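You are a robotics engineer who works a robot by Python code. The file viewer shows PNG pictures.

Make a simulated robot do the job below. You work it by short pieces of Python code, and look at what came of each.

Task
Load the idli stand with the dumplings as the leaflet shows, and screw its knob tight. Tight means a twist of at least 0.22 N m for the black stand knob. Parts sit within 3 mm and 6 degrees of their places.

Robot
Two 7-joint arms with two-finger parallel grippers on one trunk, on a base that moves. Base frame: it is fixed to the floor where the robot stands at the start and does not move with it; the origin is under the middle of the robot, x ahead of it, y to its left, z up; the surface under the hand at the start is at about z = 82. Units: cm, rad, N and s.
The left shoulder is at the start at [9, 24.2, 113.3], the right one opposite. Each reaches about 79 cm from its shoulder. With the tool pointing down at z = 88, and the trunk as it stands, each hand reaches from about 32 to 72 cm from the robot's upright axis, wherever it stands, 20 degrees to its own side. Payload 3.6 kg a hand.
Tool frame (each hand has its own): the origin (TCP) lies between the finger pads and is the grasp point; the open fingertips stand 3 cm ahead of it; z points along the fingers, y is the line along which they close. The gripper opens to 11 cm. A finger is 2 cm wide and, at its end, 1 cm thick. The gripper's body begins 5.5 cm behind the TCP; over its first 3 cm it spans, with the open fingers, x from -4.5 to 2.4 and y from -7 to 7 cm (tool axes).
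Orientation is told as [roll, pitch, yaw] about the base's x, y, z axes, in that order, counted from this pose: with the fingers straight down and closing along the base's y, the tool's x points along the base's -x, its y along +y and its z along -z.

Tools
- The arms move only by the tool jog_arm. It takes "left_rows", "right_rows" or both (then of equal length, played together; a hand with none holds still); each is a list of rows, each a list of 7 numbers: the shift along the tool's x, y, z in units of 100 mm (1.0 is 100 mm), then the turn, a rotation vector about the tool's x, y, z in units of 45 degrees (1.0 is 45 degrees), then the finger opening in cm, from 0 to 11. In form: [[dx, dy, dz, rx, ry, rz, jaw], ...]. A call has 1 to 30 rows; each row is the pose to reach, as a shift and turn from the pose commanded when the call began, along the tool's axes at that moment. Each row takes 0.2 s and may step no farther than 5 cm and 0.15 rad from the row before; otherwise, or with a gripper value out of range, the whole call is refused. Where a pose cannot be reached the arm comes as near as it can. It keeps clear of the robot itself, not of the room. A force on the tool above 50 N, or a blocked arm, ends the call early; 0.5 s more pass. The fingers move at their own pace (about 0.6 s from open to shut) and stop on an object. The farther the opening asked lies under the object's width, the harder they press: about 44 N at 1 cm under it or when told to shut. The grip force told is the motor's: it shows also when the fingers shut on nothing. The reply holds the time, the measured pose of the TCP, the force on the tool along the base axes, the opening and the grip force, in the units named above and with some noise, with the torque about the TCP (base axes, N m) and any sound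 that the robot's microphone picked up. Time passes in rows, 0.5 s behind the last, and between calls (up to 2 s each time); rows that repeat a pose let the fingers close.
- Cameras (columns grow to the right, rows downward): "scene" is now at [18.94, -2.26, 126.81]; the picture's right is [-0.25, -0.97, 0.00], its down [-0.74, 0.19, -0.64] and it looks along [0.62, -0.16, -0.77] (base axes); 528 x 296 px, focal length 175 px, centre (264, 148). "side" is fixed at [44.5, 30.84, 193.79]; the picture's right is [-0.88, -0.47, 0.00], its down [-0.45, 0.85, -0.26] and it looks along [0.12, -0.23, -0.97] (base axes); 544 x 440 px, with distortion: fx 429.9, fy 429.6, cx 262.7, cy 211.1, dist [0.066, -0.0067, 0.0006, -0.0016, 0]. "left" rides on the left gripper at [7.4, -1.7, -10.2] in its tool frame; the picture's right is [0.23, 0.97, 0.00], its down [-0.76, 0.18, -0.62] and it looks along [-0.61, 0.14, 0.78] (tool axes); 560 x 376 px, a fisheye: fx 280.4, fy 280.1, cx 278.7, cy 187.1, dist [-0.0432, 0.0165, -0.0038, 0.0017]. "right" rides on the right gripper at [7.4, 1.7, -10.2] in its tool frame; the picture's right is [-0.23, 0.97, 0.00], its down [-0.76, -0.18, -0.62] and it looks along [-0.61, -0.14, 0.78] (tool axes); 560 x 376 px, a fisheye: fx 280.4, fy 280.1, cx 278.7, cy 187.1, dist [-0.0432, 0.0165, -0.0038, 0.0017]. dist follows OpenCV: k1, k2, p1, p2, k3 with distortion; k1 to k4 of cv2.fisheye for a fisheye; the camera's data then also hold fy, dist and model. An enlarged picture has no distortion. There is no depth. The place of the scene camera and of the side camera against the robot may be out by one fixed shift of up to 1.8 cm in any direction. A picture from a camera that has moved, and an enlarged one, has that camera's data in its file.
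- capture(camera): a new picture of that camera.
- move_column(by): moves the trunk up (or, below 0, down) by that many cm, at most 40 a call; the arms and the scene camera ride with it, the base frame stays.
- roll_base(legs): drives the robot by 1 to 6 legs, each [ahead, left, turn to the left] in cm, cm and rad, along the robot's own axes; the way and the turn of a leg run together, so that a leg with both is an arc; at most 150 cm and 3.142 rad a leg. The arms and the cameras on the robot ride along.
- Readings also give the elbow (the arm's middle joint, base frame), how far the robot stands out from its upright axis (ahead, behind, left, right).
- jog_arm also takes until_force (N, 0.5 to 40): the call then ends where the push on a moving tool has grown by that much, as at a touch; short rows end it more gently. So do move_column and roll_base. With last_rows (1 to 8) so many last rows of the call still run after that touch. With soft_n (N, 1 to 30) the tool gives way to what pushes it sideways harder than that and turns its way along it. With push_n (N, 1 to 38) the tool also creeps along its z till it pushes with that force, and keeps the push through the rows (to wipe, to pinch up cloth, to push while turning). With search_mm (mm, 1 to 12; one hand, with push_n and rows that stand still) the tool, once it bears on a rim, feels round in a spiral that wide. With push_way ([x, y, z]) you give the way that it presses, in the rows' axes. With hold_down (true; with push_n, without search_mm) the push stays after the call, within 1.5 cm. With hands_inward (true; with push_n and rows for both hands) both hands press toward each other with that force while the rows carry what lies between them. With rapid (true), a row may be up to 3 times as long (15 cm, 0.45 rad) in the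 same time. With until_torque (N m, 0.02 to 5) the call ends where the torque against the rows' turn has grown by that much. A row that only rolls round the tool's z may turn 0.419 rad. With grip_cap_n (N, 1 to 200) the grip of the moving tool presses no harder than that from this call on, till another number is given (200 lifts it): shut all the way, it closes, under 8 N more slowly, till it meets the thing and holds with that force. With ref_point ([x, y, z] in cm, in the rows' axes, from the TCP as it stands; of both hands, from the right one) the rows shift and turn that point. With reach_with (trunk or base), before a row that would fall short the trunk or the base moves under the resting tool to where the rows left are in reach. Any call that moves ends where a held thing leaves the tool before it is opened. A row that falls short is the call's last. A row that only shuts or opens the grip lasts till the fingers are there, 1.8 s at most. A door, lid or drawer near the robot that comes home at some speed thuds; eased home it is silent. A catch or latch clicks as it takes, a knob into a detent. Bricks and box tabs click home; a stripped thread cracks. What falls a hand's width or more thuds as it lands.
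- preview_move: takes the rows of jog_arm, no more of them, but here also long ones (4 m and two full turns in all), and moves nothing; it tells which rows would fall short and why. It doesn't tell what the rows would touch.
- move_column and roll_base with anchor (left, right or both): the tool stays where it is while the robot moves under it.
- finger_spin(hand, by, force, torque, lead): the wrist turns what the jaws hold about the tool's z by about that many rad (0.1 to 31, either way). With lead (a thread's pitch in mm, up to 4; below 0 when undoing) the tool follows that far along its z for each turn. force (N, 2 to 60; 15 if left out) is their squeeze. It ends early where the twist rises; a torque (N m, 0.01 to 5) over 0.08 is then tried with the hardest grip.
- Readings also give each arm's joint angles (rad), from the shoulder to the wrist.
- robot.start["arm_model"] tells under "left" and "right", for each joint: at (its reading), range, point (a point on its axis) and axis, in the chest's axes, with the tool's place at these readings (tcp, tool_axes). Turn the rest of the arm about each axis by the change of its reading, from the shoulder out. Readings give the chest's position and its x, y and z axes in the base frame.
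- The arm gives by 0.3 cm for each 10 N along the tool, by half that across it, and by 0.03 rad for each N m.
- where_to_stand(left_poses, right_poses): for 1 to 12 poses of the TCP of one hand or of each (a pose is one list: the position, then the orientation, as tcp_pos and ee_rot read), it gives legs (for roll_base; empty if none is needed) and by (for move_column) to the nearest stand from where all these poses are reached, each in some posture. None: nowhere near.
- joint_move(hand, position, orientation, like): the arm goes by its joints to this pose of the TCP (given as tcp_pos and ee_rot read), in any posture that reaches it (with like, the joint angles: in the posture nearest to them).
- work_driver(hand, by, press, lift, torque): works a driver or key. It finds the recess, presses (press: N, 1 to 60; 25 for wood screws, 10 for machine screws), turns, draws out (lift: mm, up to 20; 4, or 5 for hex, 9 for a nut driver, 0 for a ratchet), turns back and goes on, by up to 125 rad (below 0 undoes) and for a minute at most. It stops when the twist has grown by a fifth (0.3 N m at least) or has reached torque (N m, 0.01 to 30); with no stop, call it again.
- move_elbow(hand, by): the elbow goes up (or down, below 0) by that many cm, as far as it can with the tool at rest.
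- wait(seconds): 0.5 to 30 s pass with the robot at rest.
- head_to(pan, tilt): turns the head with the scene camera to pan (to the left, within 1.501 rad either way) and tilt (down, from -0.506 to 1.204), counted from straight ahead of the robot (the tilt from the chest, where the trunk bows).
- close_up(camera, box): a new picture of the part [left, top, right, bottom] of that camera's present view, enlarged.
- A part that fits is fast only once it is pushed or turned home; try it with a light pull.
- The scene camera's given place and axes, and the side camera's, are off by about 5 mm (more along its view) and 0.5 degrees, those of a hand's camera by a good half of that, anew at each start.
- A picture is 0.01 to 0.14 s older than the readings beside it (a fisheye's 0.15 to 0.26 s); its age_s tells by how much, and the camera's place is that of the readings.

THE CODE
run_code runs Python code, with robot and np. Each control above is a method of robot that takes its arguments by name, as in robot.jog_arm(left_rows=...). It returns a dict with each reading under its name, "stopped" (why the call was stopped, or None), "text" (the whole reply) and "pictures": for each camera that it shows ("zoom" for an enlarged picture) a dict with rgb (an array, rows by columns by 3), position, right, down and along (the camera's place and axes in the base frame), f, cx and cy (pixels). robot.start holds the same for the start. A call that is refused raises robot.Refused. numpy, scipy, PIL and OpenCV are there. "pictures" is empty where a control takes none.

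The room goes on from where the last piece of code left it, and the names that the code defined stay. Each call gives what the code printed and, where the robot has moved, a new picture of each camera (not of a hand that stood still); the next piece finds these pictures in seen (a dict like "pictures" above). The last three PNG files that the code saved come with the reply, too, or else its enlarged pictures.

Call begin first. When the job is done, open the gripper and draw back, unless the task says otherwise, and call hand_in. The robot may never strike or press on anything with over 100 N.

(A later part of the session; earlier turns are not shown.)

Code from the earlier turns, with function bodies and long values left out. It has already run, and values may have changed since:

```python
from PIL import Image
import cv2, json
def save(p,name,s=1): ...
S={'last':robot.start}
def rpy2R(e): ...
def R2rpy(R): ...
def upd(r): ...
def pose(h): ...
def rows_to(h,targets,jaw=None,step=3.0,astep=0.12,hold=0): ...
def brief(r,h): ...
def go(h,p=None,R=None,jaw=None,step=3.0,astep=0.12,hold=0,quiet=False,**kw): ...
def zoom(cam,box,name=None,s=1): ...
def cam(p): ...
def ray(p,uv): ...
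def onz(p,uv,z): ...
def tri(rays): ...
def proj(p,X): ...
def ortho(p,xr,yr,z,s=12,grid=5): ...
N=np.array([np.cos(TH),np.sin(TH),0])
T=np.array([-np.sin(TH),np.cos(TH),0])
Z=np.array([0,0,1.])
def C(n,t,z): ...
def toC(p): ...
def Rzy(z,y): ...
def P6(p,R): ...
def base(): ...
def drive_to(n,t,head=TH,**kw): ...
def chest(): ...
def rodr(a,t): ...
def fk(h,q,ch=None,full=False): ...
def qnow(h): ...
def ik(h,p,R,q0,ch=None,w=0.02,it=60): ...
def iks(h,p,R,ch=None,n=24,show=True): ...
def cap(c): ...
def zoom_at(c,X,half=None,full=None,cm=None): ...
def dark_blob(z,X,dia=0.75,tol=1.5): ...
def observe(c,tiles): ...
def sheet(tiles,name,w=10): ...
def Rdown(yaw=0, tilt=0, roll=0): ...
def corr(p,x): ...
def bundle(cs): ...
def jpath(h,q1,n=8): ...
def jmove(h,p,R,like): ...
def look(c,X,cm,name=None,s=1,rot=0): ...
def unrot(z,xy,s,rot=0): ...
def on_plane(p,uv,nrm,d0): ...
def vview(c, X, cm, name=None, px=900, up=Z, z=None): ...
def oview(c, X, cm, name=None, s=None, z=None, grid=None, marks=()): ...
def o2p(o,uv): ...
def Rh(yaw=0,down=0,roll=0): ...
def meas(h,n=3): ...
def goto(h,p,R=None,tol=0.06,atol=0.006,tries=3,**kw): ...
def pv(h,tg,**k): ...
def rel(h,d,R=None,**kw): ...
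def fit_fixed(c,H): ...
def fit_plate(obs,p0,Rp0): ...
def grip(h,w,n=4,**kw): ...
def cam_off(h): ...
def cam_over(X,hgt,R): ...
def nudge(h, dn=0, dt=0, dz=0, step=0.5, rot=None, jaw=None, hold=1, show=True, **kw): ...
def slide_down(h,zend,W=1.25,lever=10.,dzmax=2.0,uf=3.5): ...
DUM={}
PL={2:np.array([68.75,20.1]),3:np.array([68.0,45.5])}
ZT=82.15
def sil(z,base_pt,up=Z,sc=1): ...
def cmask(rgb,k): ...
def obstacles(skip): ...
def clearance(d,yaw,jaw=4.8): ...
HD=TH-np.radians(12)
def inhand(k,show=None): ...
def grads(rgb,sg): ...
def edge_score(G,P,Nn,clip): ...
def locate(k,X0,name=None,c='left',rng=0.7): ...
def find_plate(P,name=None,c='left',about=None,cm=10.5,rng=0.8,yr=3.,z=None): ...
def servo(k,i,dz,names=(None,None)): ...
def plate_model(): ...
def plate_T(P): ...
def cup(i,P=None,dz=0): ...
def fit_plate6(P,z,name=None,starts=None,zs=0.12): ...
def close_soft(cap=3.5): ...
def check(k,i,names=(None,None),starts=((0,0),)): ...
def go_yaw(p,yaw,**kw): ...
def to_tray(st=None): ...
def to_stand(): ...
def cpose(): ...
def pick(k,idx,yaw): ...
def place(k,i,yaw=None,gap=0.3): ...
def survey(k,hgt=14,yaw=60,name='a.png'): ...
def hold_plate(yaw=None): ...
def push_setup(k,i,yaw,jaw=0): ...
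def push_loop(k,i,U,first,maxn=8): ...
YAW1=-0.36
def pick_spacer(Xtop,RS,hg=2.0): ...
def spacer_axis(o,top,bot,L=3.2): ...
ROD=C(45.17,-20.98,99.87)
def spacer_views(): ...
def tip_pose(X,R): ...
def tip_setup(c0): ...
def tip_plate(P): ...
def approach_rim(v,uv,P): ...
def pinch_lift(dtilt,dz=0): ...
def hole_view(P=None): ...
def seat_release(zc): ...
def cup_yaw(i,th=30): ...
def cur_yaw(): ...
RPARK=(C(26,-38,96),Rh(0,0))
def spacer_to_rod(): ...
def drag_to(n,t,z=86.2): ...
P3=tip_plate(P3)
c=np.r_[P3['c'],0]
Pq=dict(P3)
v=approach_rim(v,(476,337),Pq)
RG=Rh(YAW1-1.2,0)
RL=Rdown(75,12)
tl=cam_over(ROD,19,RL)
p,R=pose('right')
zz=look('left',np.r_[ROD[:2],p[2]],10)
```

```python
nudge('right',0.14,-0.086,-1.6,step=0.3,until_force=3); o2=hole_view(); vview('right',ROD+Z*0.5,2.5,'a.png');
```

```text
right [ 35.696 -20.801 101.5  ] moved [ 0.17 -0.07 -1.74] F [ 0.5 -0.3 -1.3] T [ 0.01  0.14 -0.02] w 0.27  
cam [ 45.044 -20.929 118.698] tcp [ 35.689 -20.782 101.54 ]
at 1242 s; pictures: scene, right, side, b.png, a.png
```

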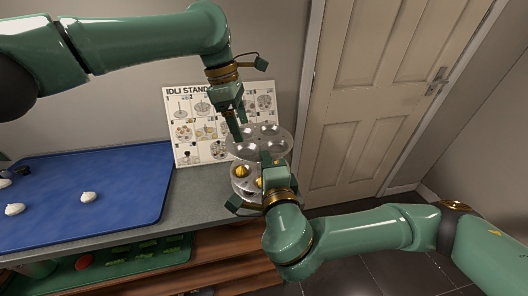

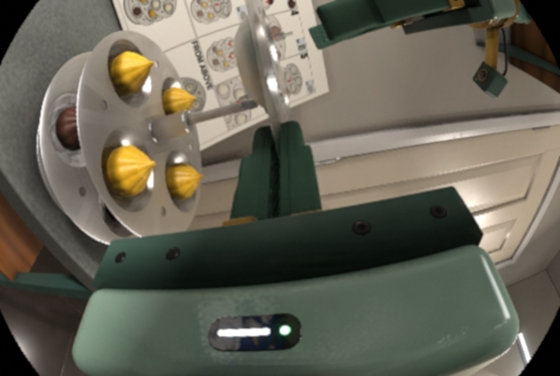

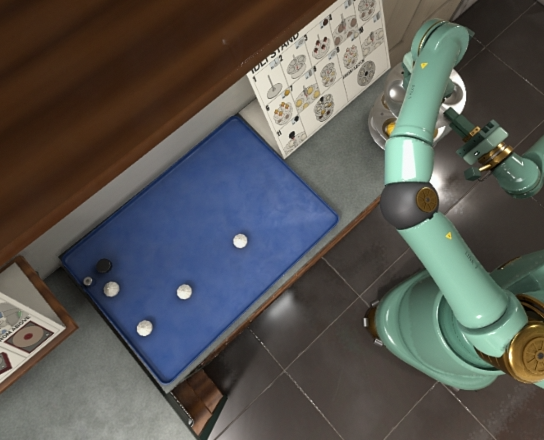

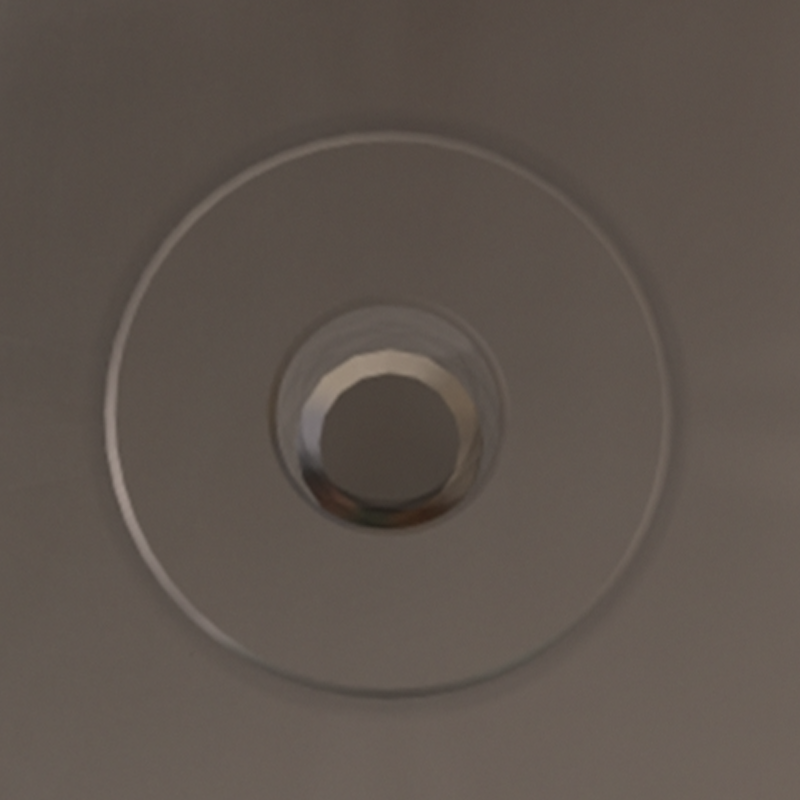

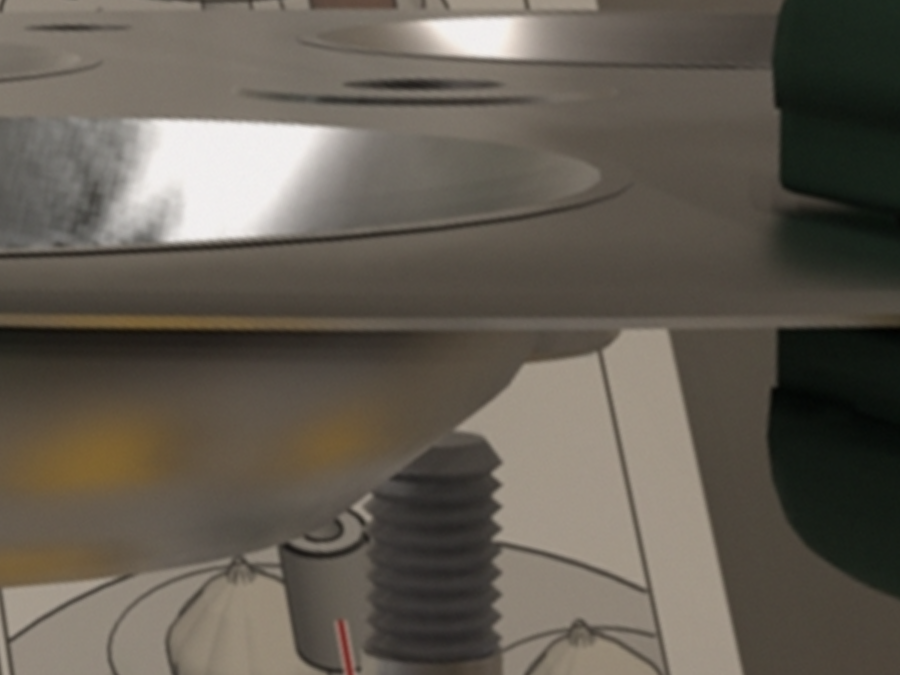

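```python
nudge('right',-0.095,0,-0.25,step=0.1); o2=hole_view()
r=nudge('right',0,0,-2.2,step=0.1,until_force=3.5)
if not r['stopped']:
    print(slide_down('right',95.6)); vview('right',np.r_[ROD[:2],94],7,'a.png')
else: o2=hole_view()
```

```text
right [ 35.759 -20.768 101.35 ] moved [ 0.07  0.01 -0.19] F [-1.   0.2 -1.4] T [-0.02  0.07  0.  ] w 0.27  
cam [ 45.044 -20.929 118.698] tcp [ 35.762 -20.777 101.35 ]
right [ 35.599 -20.857 100.51 ] moved [-0.16 -0.08 -0.84] F [-0.3 -0.1 -1.1] T [-0.03  0.17 -0.04] w 0.27 stopped in row 10 (right hand): the force on the tool changed by as much as was asked; the commanded pose now lies on the row's line, as far along as the tool got 
cam [ 45.057 -20.935 118.698] tcp [ 35.599 -20.857 100.52 ]
at 1247 s; pictures: scene, right, side, b.png
```

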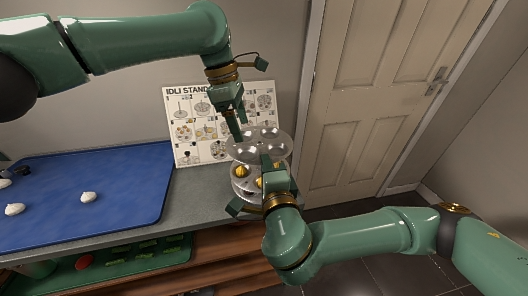

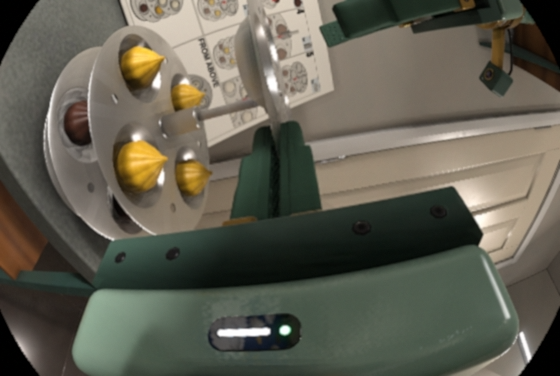

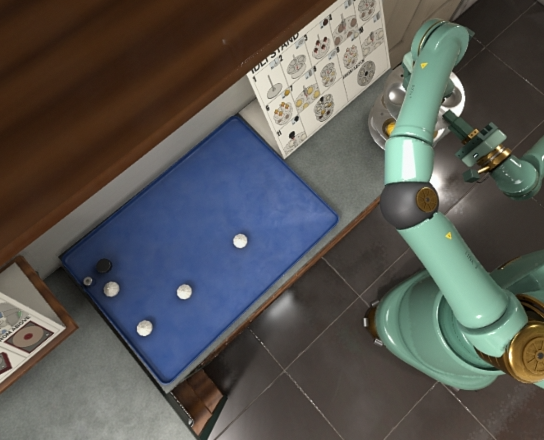

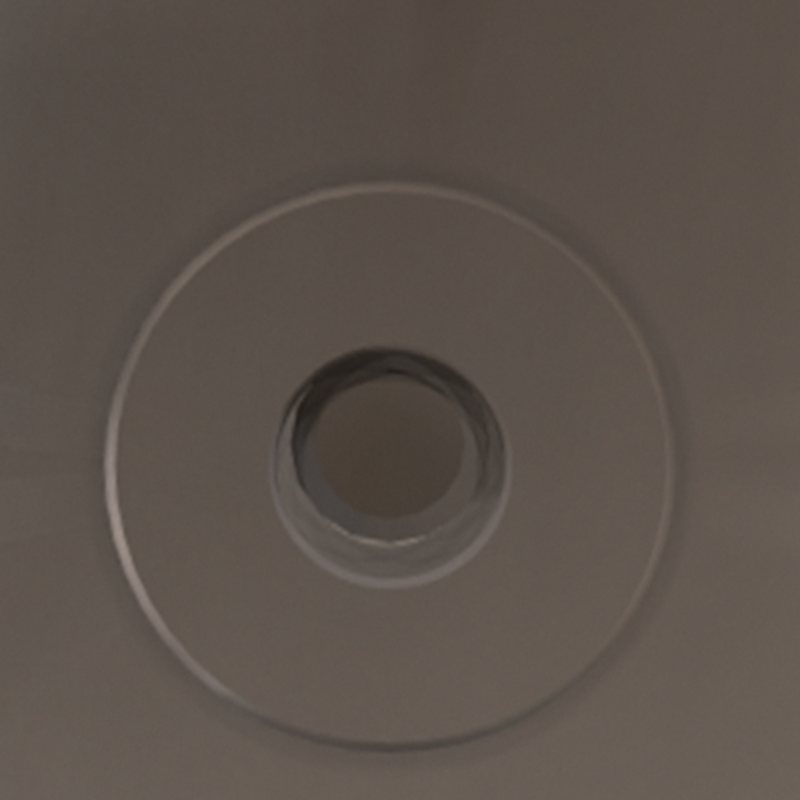

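```python
nudge('right',0.07,0,0.0)
for k in range(3):
    st=slide_down('right',95.6,dzmax=1.2,uf=4)
    if not st: break
    o2=hole_view()
print(st); vview('right',np.r_[ROD[:2],94],7,'a.png');
```

```text
right [ 35.599 -20.857 100.52 ] moved [0. 0. 0.] F [-0.5 -0.7 -2.2] T [ 0.03  0.13 -0.03] w 0.27  
right [ 35.702 -20.788  99.69 ] moved [ 0.11  0.07 -0.83] F [-0.   0.3 -0.8] T [-0.04  0.11 -0.01] w 0.27 stopped in row 8 (right hand): the force on the tool changed by as much as was asked; the commanded pose now lies on the row's line, as far along as the tool got 
cam [ 45.035 -20.933 118.708] tcp [ 35.654 -20.773  99.7  ]
right [ 35.703 -20.82   98.47 ] moved [ 0.05 -0.04 -1.23] F [ 0.3  0.  -1.5] T [-0.    0.07 -0.02] w 0.27  
right [ 35.574 -20.728  97.25 ] moved [-0.13  0.08 -1.24] F [ 0.2 -1.7 -1.7] T [ 0.02  0.1  -0.07] w 0.27  
right [ 35.709 -20.807  96.1  ] moved [ 0.13 -0.08 -1.16] F [ 1.9 -0.1 -1. ] T [0.03 0.1  0.03] w 0.27  
right [ 35.679 -20.754  95.54 ] moved [-0.03  0.06 -0.56] F [-0.   0.1 -0.8] T [0.02 0.16 0.  ] w 0.27  
False
at 1262 s; pictures: scene, right, side, b.png, a.png
```

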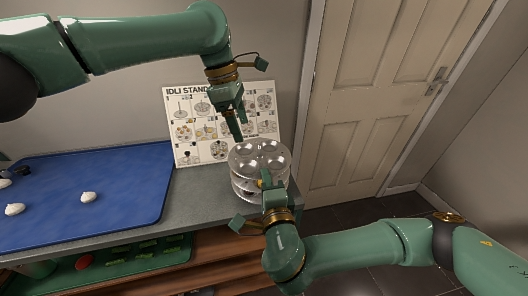

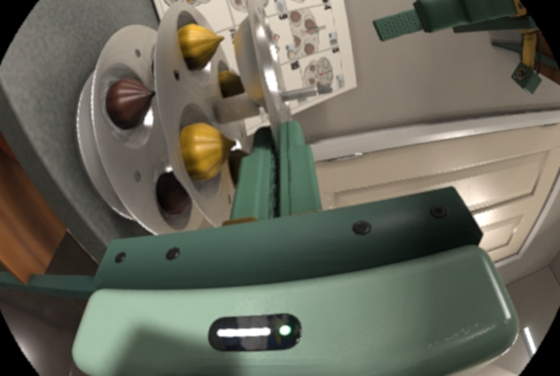

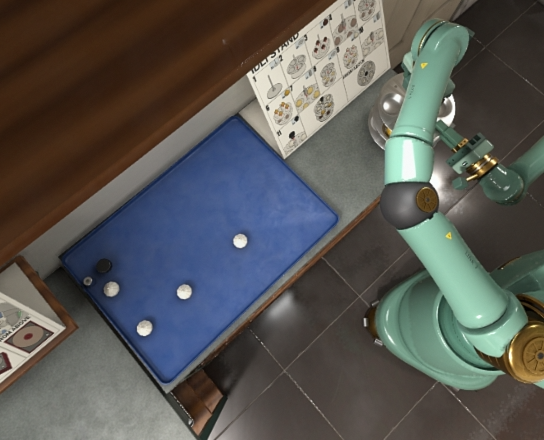

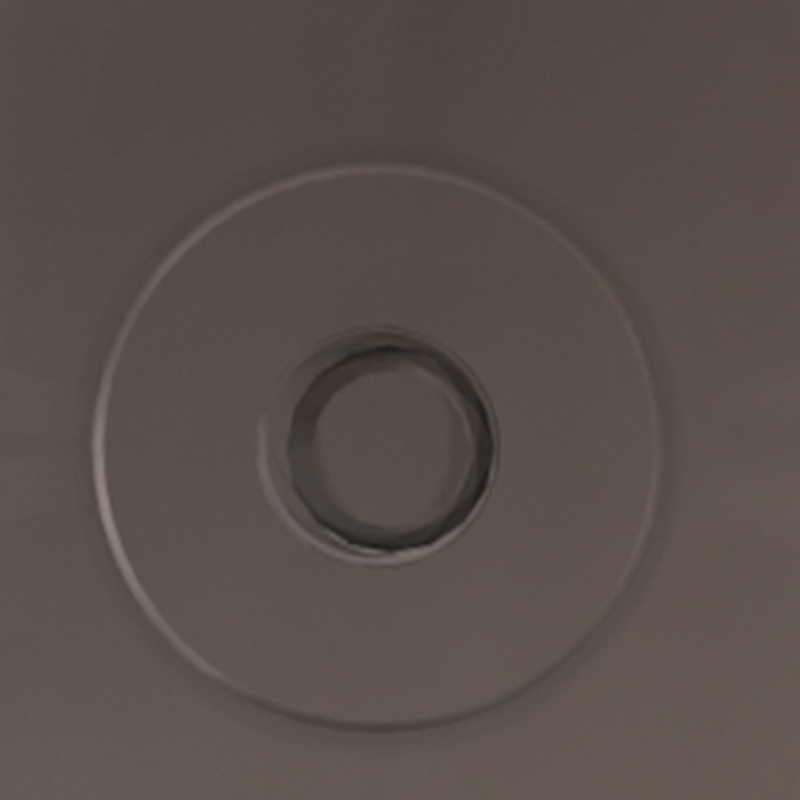

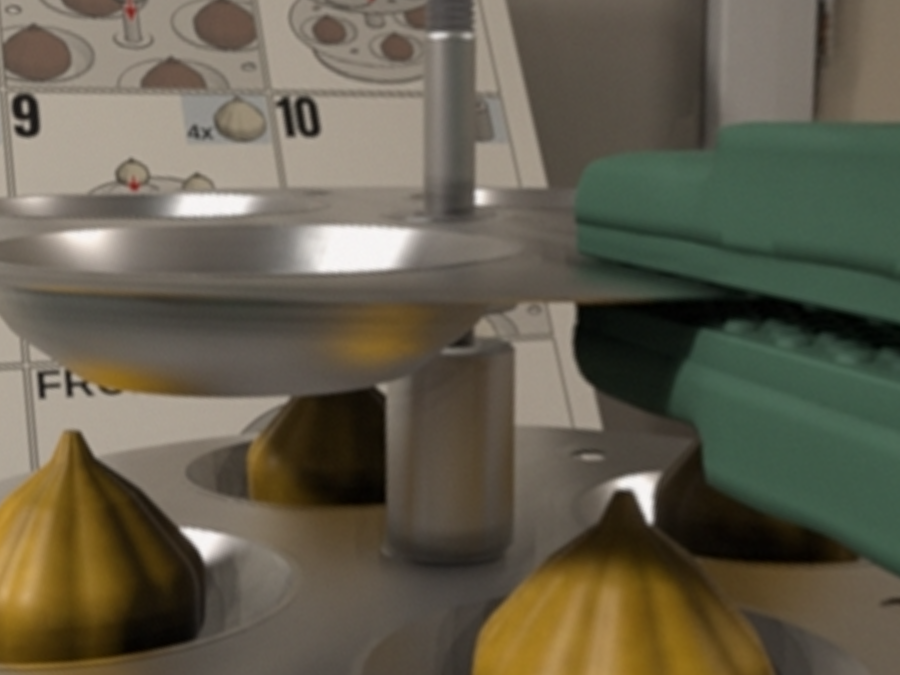

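```python
seat_release(95.0)
PLATE={'c':ROD[:2].copy(),'z':95.05,'yaw':-0.3}
zz=look('left',np.r_[ROD[:2],95.05],10); Q=fit_plate6(PLATE,zz,'b.png',starts=((0,0),)); PLATE['yaw']=Q['yaw']
for d in DUM['white']: print(d,{y:round(float(clearance(d,y)),1) for y in(-90,-60,-30,0,30,60,90)})
```

```text
right [ 35.646 -20.84   94.95 ] moved [-0.01 -0.1  -0.6 ] F [ 0.1  0.3 -0.2] T [ 0.01  0.08 -0.01] w 0.27 stopped in row 19 (right hand): the force on the tool changed by as much as was asked; the commanded pose now lies on the row's line, as far along as the tool got 
[ 35.658 -20.843  94.957] [ 0.184  0.278 -0.5  ] [-0.016  0.055  0.01 ]
right pos [26.62, -31.61, 94.94] rot [1.583, 0.0, -1.937] F [0.8, 0.6, 0.6] T [0.0, 0.0, 0.04] w 0.95 gf 0.2 stop None
    right joints allow a turn about the tool's z of: [4.363, -1.745]
right [ 30.673 -20.796  94.87 ] moved [-5.01  0.05 -0.07] F [ 0.2 -0.  -0.4] T [ 0.01 -0.01  0.01] w 0.95  
plate [ 45.03 -20.98  95.03] tilt 0.3 0.1 yaw -0.30 score 0.72
[63.75 65.25] {-90: 0.4, -60: 0.9, -30: 0.8, 0: 0.8, 30: 0.7, 60: 0.5, 90: 0.4}
[51.192 33.375] {-90: 10.2, -60: 10.1, -30: 11.0, 0: 12.6, 30: 11.0, 60: 10.1, 90: 10.2}
[50.93  52.389] {-90: 9.9, -60: 8.5, -30: 7.3, 0: 7.3, 30: 7.3, 60: 8.4, 90: 9.9}
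[50.745 65.043] {-90: 3.5, -60: 1.9, -30: 1.0, 0: 1.1, 30: 1.0, 60: 1.9, 90: 3.5}
at 1273 s; pictures: scene, right, side, a.png, b.png
```

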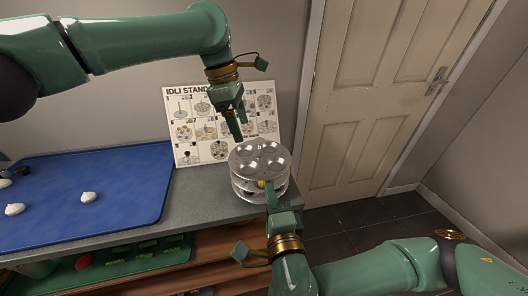

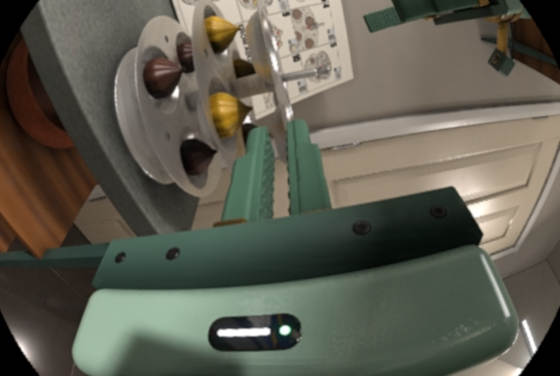

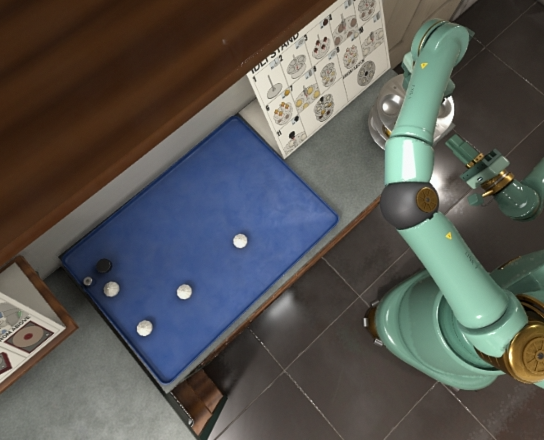

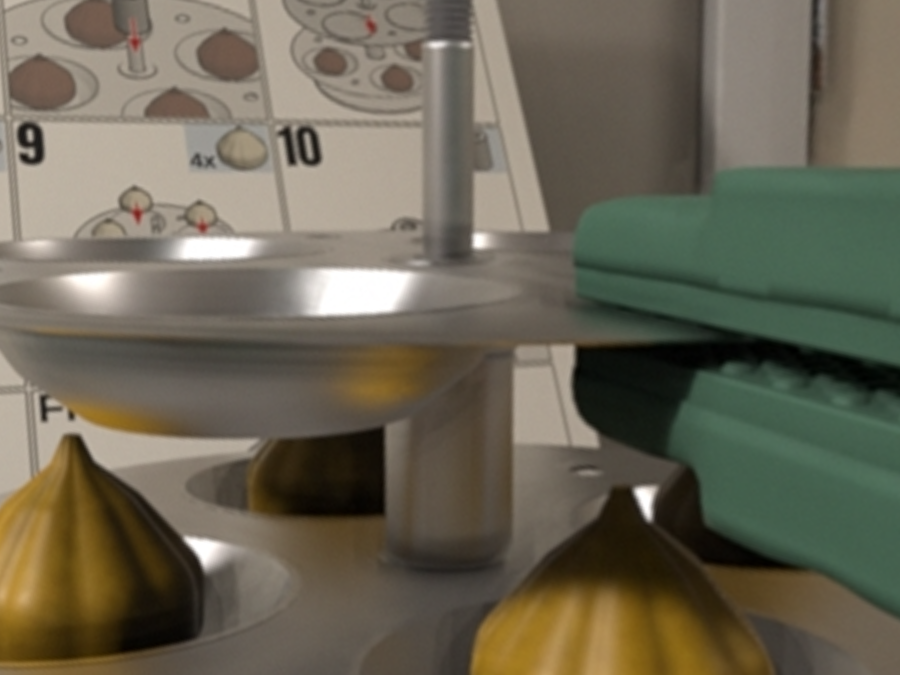

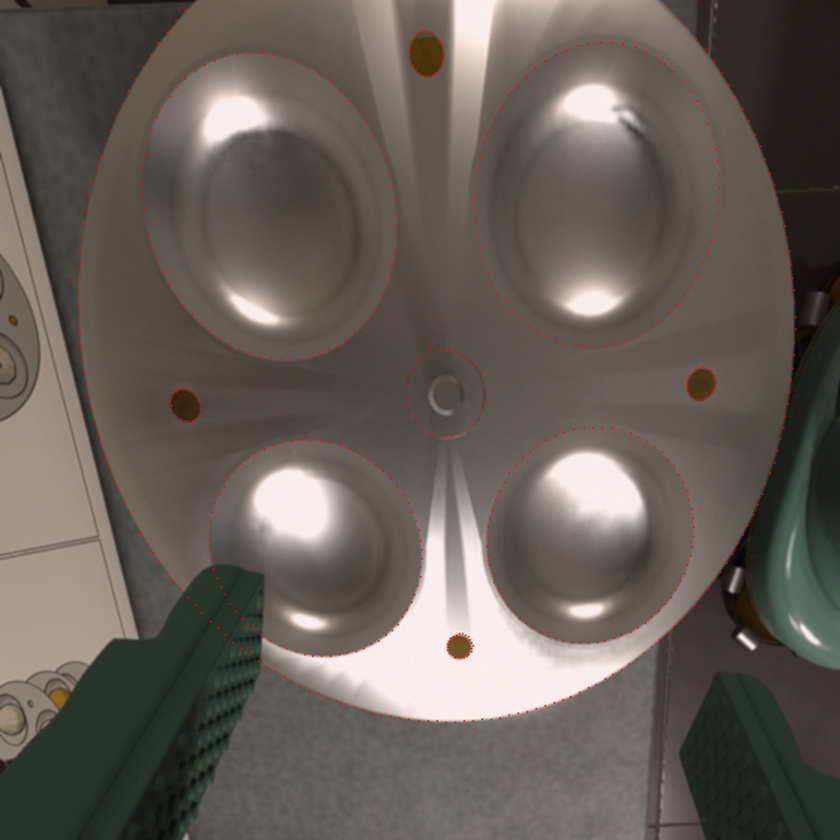

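```python
go('right',C(27,-25,95),Rh(0,0),quiet=True); go('right',*RPARK,quiet=True)
go('left',C(42,-8,112),Rdown(60),quiet=True); OFF={}
to_tray(); pick('white',1,-20); Image.fromarray(S['im']).save('b.png'); to_stand(); place('white',2)
```

```text
base [-7.537 33.747] -0.544 None
located white [50.953 33.217 82.15 ] score 0.95
located white [51.103 33.191 82.15 ] score 0.92
left [51.263 33.083 86.17 ] moved [ 0.03 -0.16 -0.93] F [-0.1 -1.   0. ] T [ 0.03 -0.01  0.01] w 4.85  
grip 3.41 5.7 [ 0.113 -0.915  0.   ]
base [ -9.371 -18.251] -0.532 None
plate [ 45.08 -20.77  95.01] tilt -0.3 -0.1 yaw -0.36 score 0.52
located white [ 41.031 -24.822  96.46 ] score 0.56
  off [-0.    0.04] in hand [ 0.23 -0.09  4.01] tips over rim 2.44
plate [ 45.15 -20.81  94.99] tilt 0.1 -0.5 yaw -0.31 score 0.51
located white [ 41.14  -24.796  94.729] score 0.59
  off [-0.04 -0.03] in hand [ 0.23 -0.09  4.01] tips over rim 0.79
left [ 41.184 -25.184  98.42 ] moved [-0.05 -0.24 -0.49] F [0.5 0.1 0.5] T [0.02 0.01 0.01] w 3.41  
plate [ 45.17 -20.84  95.09] tilt -0.2 -0.2 yaw -0.32 score 0.55
located white [ 41.132 -24.822  93.84 ] score 0.79
  RESULT cup 2 off [0.01 0.03]
at 1323 s; pictures: scene, right, left, side, b.png, a.png
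```

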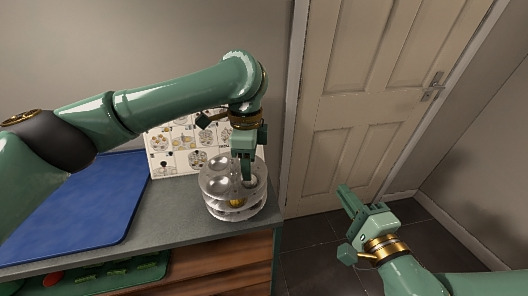

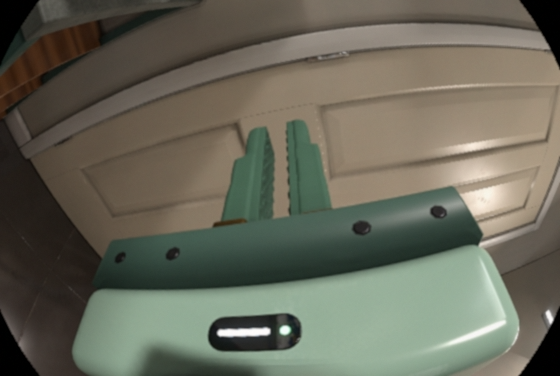

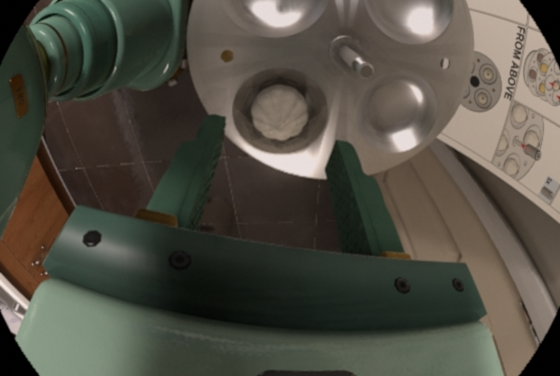

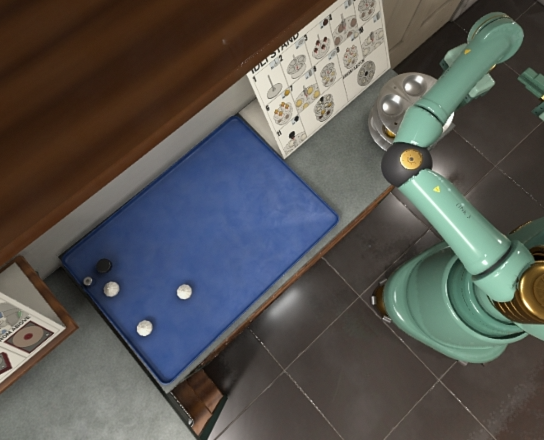

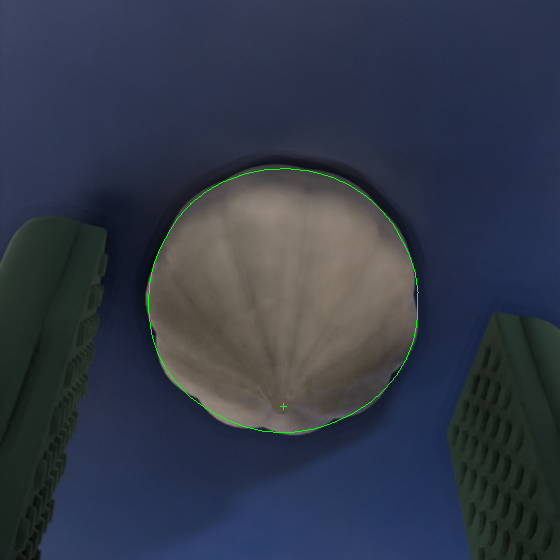

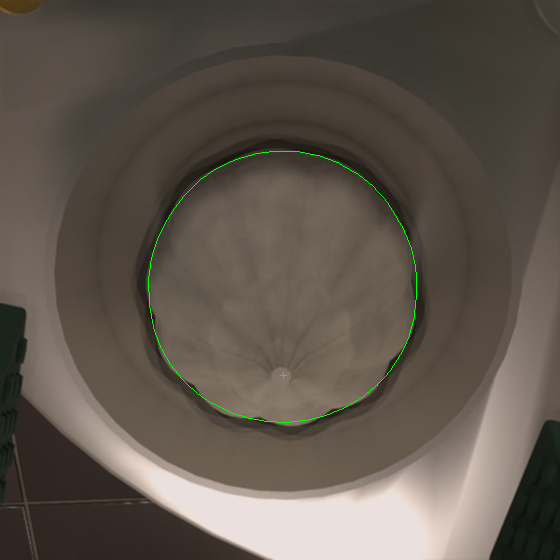

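```python
print([(y,round(clearance(DUM['white'][2],y),2)) for y in range(-120,91,15)])
to_tray(); pick('white',2,-20)
```

```text
[(-120, np.float64(8.41)), (-105, np.float64(9.28)), (-90, np.float64(9.93)), (-75, np.float64(9.38)), (-60, np.float64(8.5)), (-45, np.float64(7.78)), (-30, np.float64(7.31)), (-15, np.float64(7.15)), (0, np.float64(7.31)), (15, np.float64(7.16)), (30, np.float64(7.27)), (45, np.float64(7.71)), (60, np.float64(8.41)), (75, np.float64(9.28)), (90, np.float64(9.93))]
base [-6.793 32.94 ] -0.55 None
located white [50.881 52.256 82.15 ] score 0.92
located white [50.652 52.074 82.15 ] score 0.88
left [50.849 52.011 86.02 ] moved [-0.09 -0.14 -1.1 ] F [ 0.2  0.5 -0.4] T [0.   0.02 0.  ] w 4.73  
grip 3.41 5.2 [0.155 0.161 0.3  ]
at 1346 s; pictures: scene, right, left, side, 1608_zoom.png, 1615_zoom.png
```

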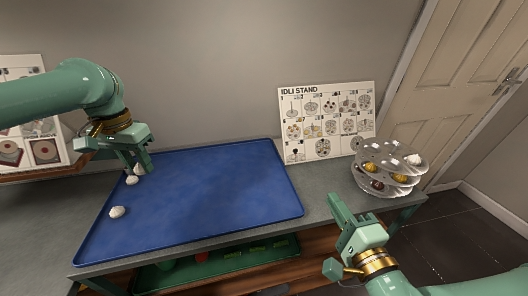

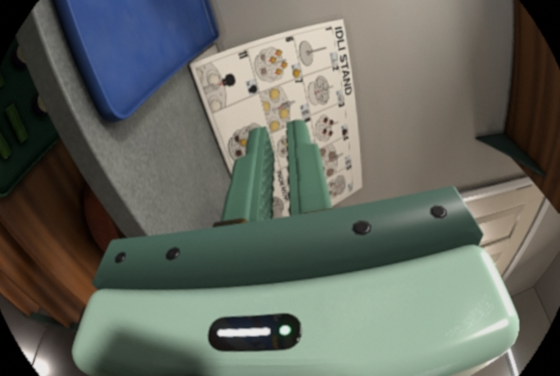

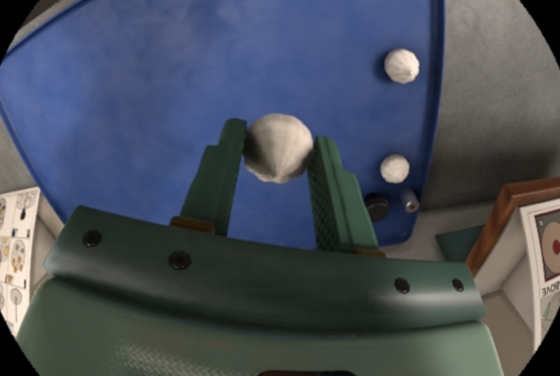

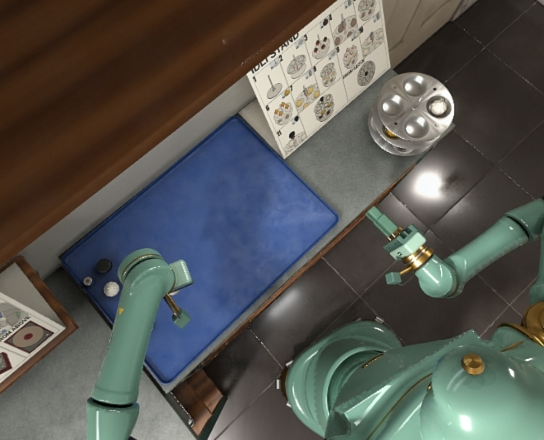

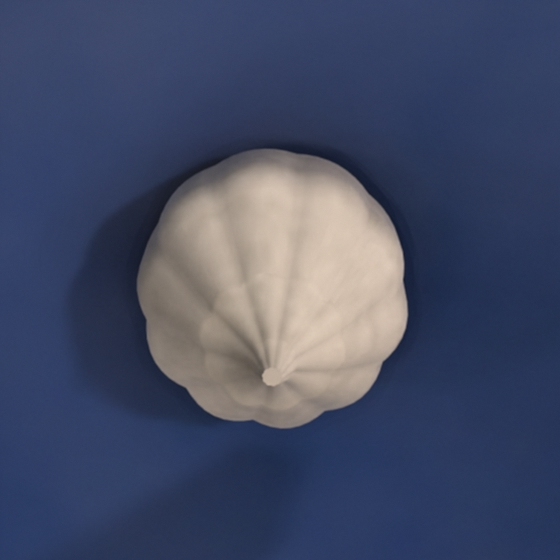

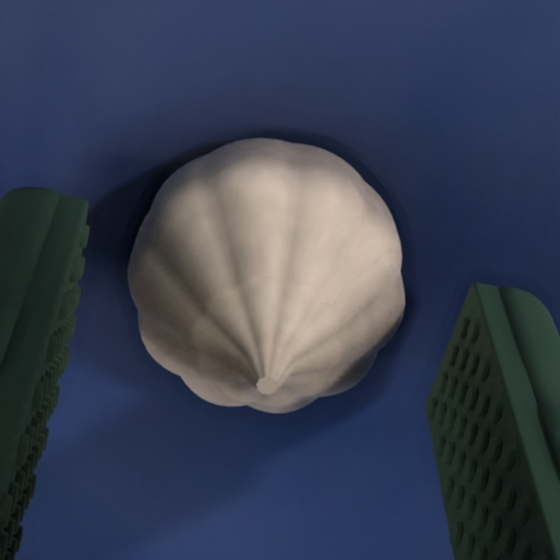

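```python
to_stand(); place('white',0)
```

```text
base [ -9.601 -18.768] -0.539 None
plate [ 45.18 -21.02  95.09] tilt 0.3 -0.1 yaw -0.23 score 0.51
located white [ 49.066 -16.889  96.795] score 0.56
  off [ 0.16 -0.12] in hand [ 0.03 -0.11  3.9 ] tips over rim 2.63
plate [ 45.27 -21.09  95.13] tilt 0.2 -0.3 yaw -0.21 score 0.50
located white [ 49.326 -16.897  94.825] score 0.63
  off [-0.01 -0.18] in hand [ 0.07 -0.08  3.9 ] tips over rim 0.60
left [ 49.195 -17.035  98.29 ] moved [-0.07 -0.16 -0.38] F [ 0.4 -0.4  0. ] T [0.   0.02 0.01] w 3.41  
plate [ 45.2  -20.96  95.11] tilt -0.5 0.4 yaw -0.23 score 0.54
located white [ 49.209 -16.963  93.8  ] score 0.72
  RESULT cup 0 off [-0.02 -0.01]
at 1369 s; pictures: scene, right, left, side, a.png
```

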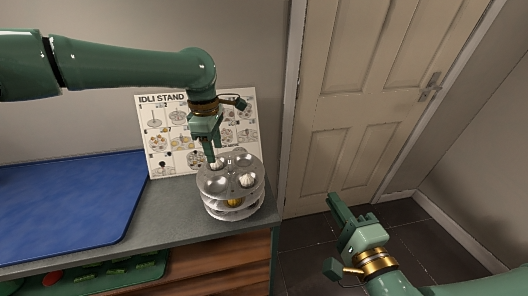

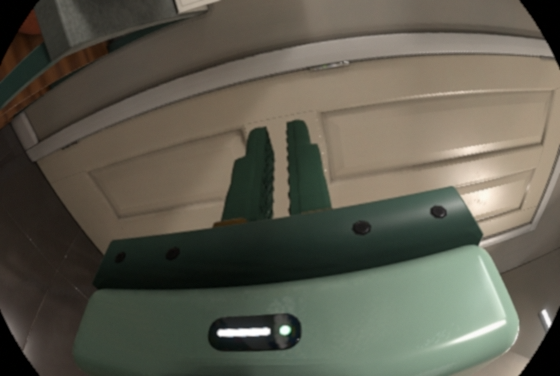

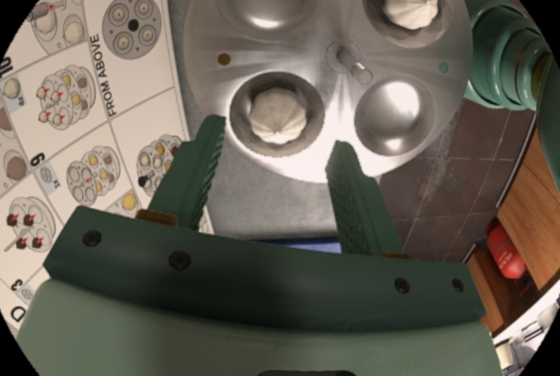

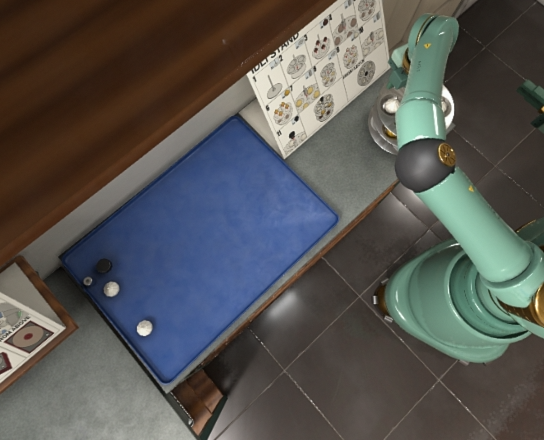

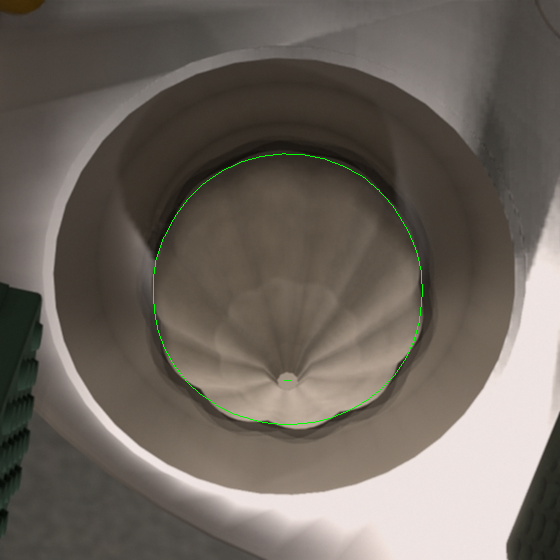

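```python
print([(y,round(float(clearance(DUM['white'][3],y)),2)) for y in range(-120,91,15)])
to_tray((-7,41,HD)); pick('white',3,-60)
```

```text
[(-120, 1.9), (-105, 2.64), (-90, 3.51), (-75, 2.64), (-60, 1.9), (-45, 1.34), (-30, 1.0), (-15, 0.9), (0, 1.06), (15, 0.9), (30, 1.0), (45, 1.34), (60, 1.9), (75, 2.64), (90, 3.51)]
base [-7.171 39.397] -0.541 None
located white [50.656 64.679 82.15 ] score 0.94
located white [50.476 64.783 82.15 ] score 0.92
left [50.642 64.548 86.16 ] moved [ 0.23 -0.17 -0.85] F [-0.2  0.   0.7] T [ 0.   -0.04 -0.02] w 4.77  
grip 3.46 5.8 [-0.256  0.121  1.8  ]
at 1394 s; pictures: scene, right, left, side, 1660_zoom.png, 1667_zoom.png
```

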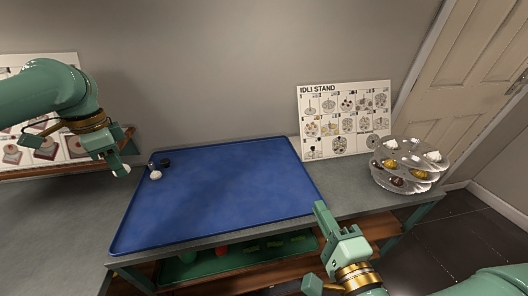

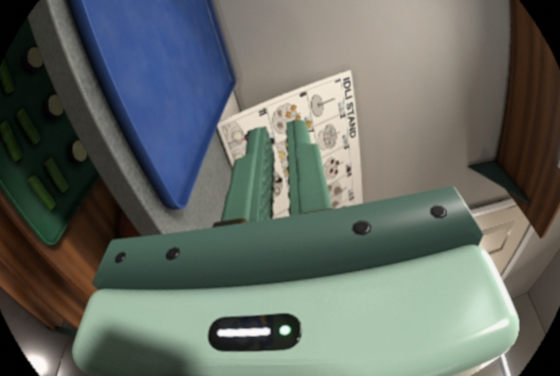

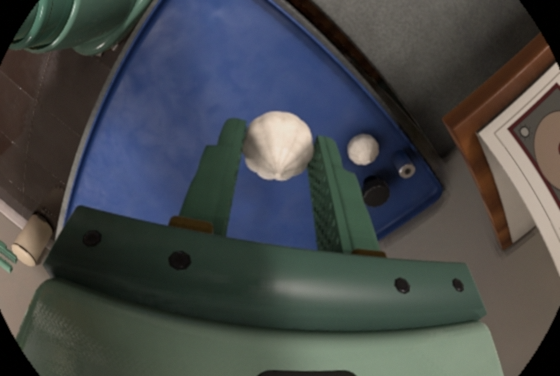

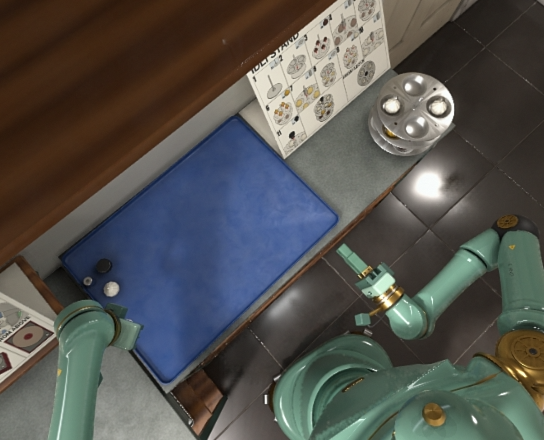

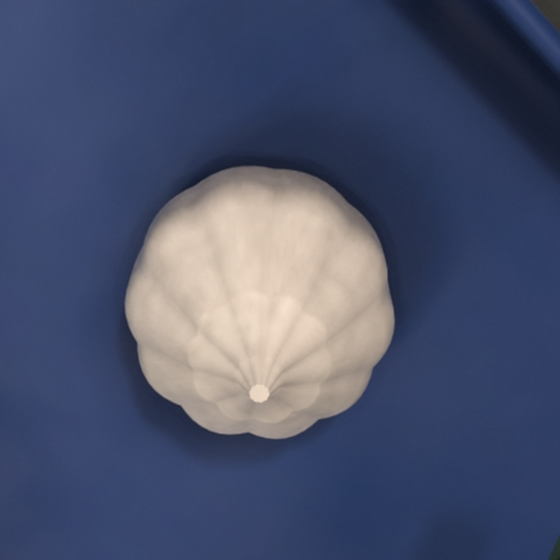

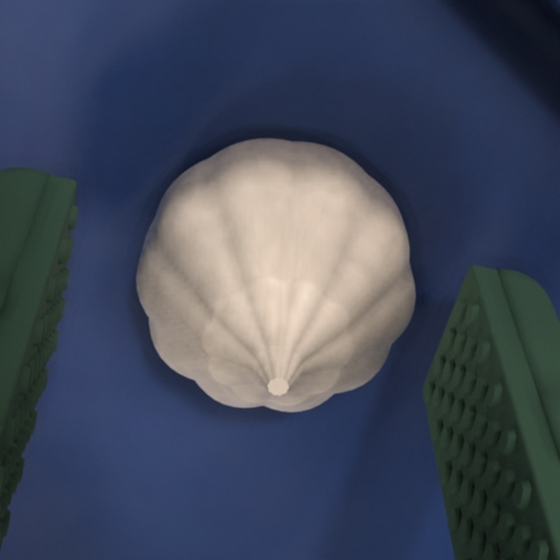

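```python
L1=seen['left']; SD=seen['side']; SC1=seen['scene']
o=oview('left',C(66.5,66,ZT+2),8,'b.png',grid=1); OC=o
to_stand(); place('white',3)
```

```text
base [-10.015 -16.591] -0.548 None
plate [ 45.06 -20.88  95.13] tilt -0.2 0.3 yaw -0.09 score 0.51
located white [ 48.882 -24.924  96.471] score 0.56
  off [0.2 0. ] in hand [ 0.09 -0.03  4.02] tips over rim 2.40
plate [ 44.99 -20.94  95.12] tilt -0.2 0.4 yaw -0.24 score 0.51
located white [ 49.066 -25.11   94.591] score 0.60
  off [-0.07  0.12] in hand [ 0.13 -0.04  4.02] tips over rim 0.56
left [ 49.24  -25.033  98.39 ] moved [-0.07  0.02 -0.3 ] F [-0.4 -0.4  0.3] T [-0.02  0.02  0.01] w 3.46  
plate [ 45.18 -20.95  95.13] tilt 0.1 0.3 yaw -0.07 score 0.55
located white [ 49.247 -25.051  93.852] score 0.84
  RESULT cup 3 off [ 0.04 -0.07]
at 1415 s; pictures: scene, right, left, side, b.png, a.png
```

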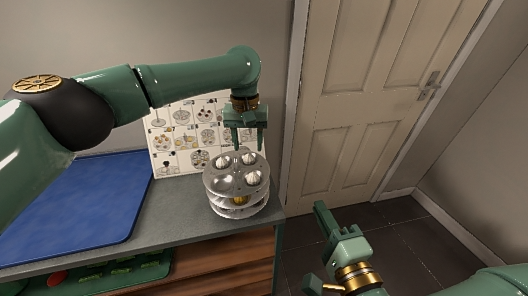

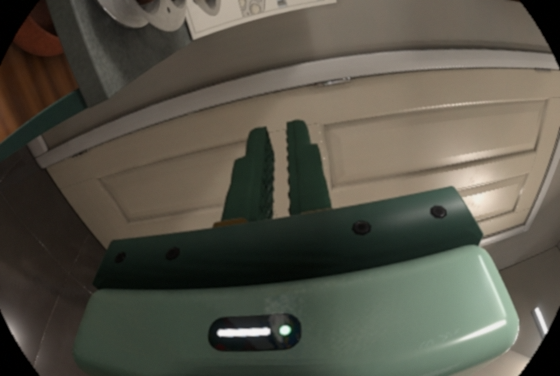

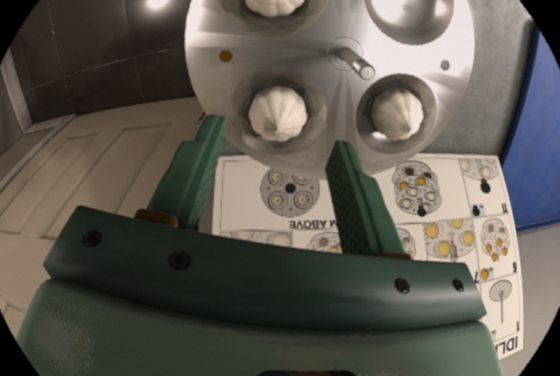

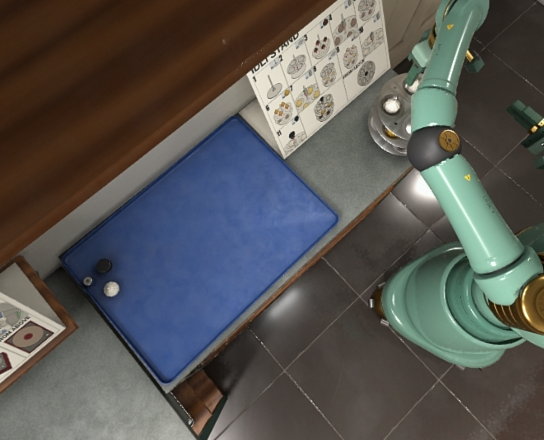

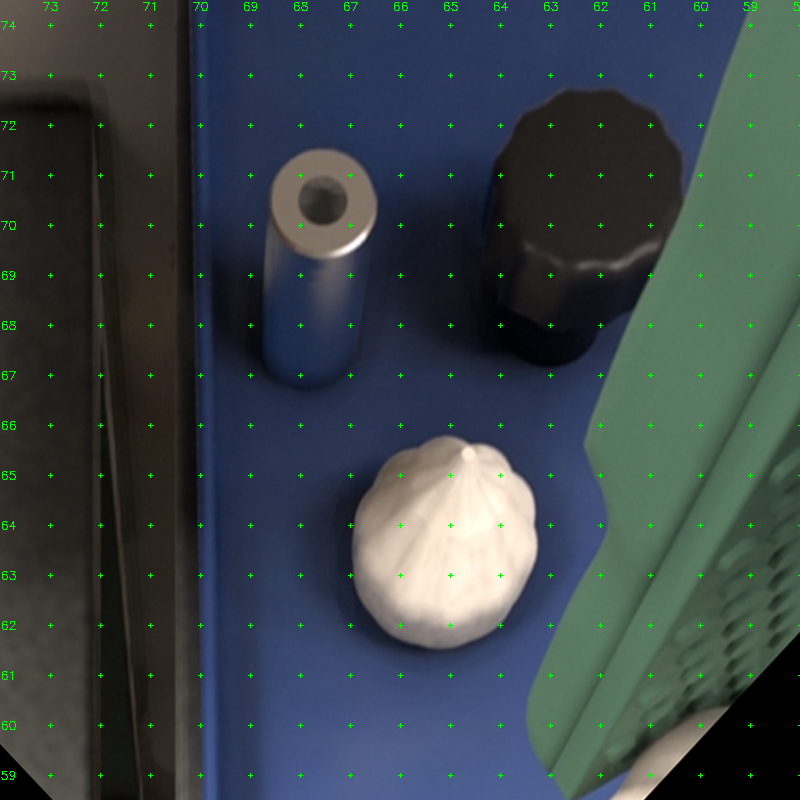

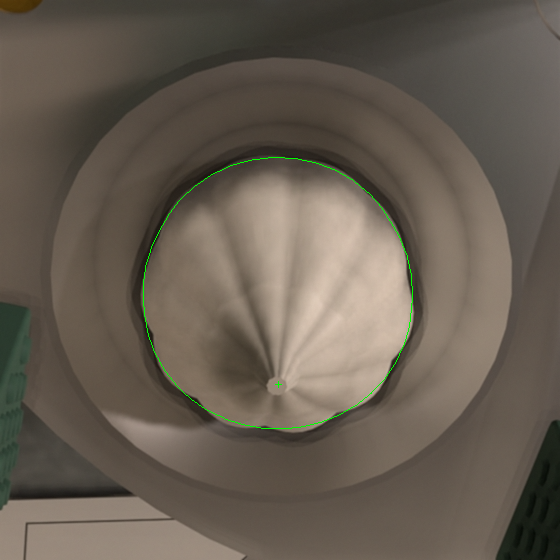

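```python
a=cv2.resize(np.ascontiguousarray(L1['rgb'][20:280,400:560]).astype('uint8'),None,fx=3,fy=3,interpolation=cv2.INTER_CUBIC)
b=cv2.resize(np.ascontiguousarray(SD['rgb'][230:360,0:130]).astype('uint8'),None,fx=6,fy=6,interpolation=cv2.INTER_CUBIC)
Image.fromarray(np.hstack([a,b])).save('a.png')
```

```text
at 1415 s; pictures: a.png
```

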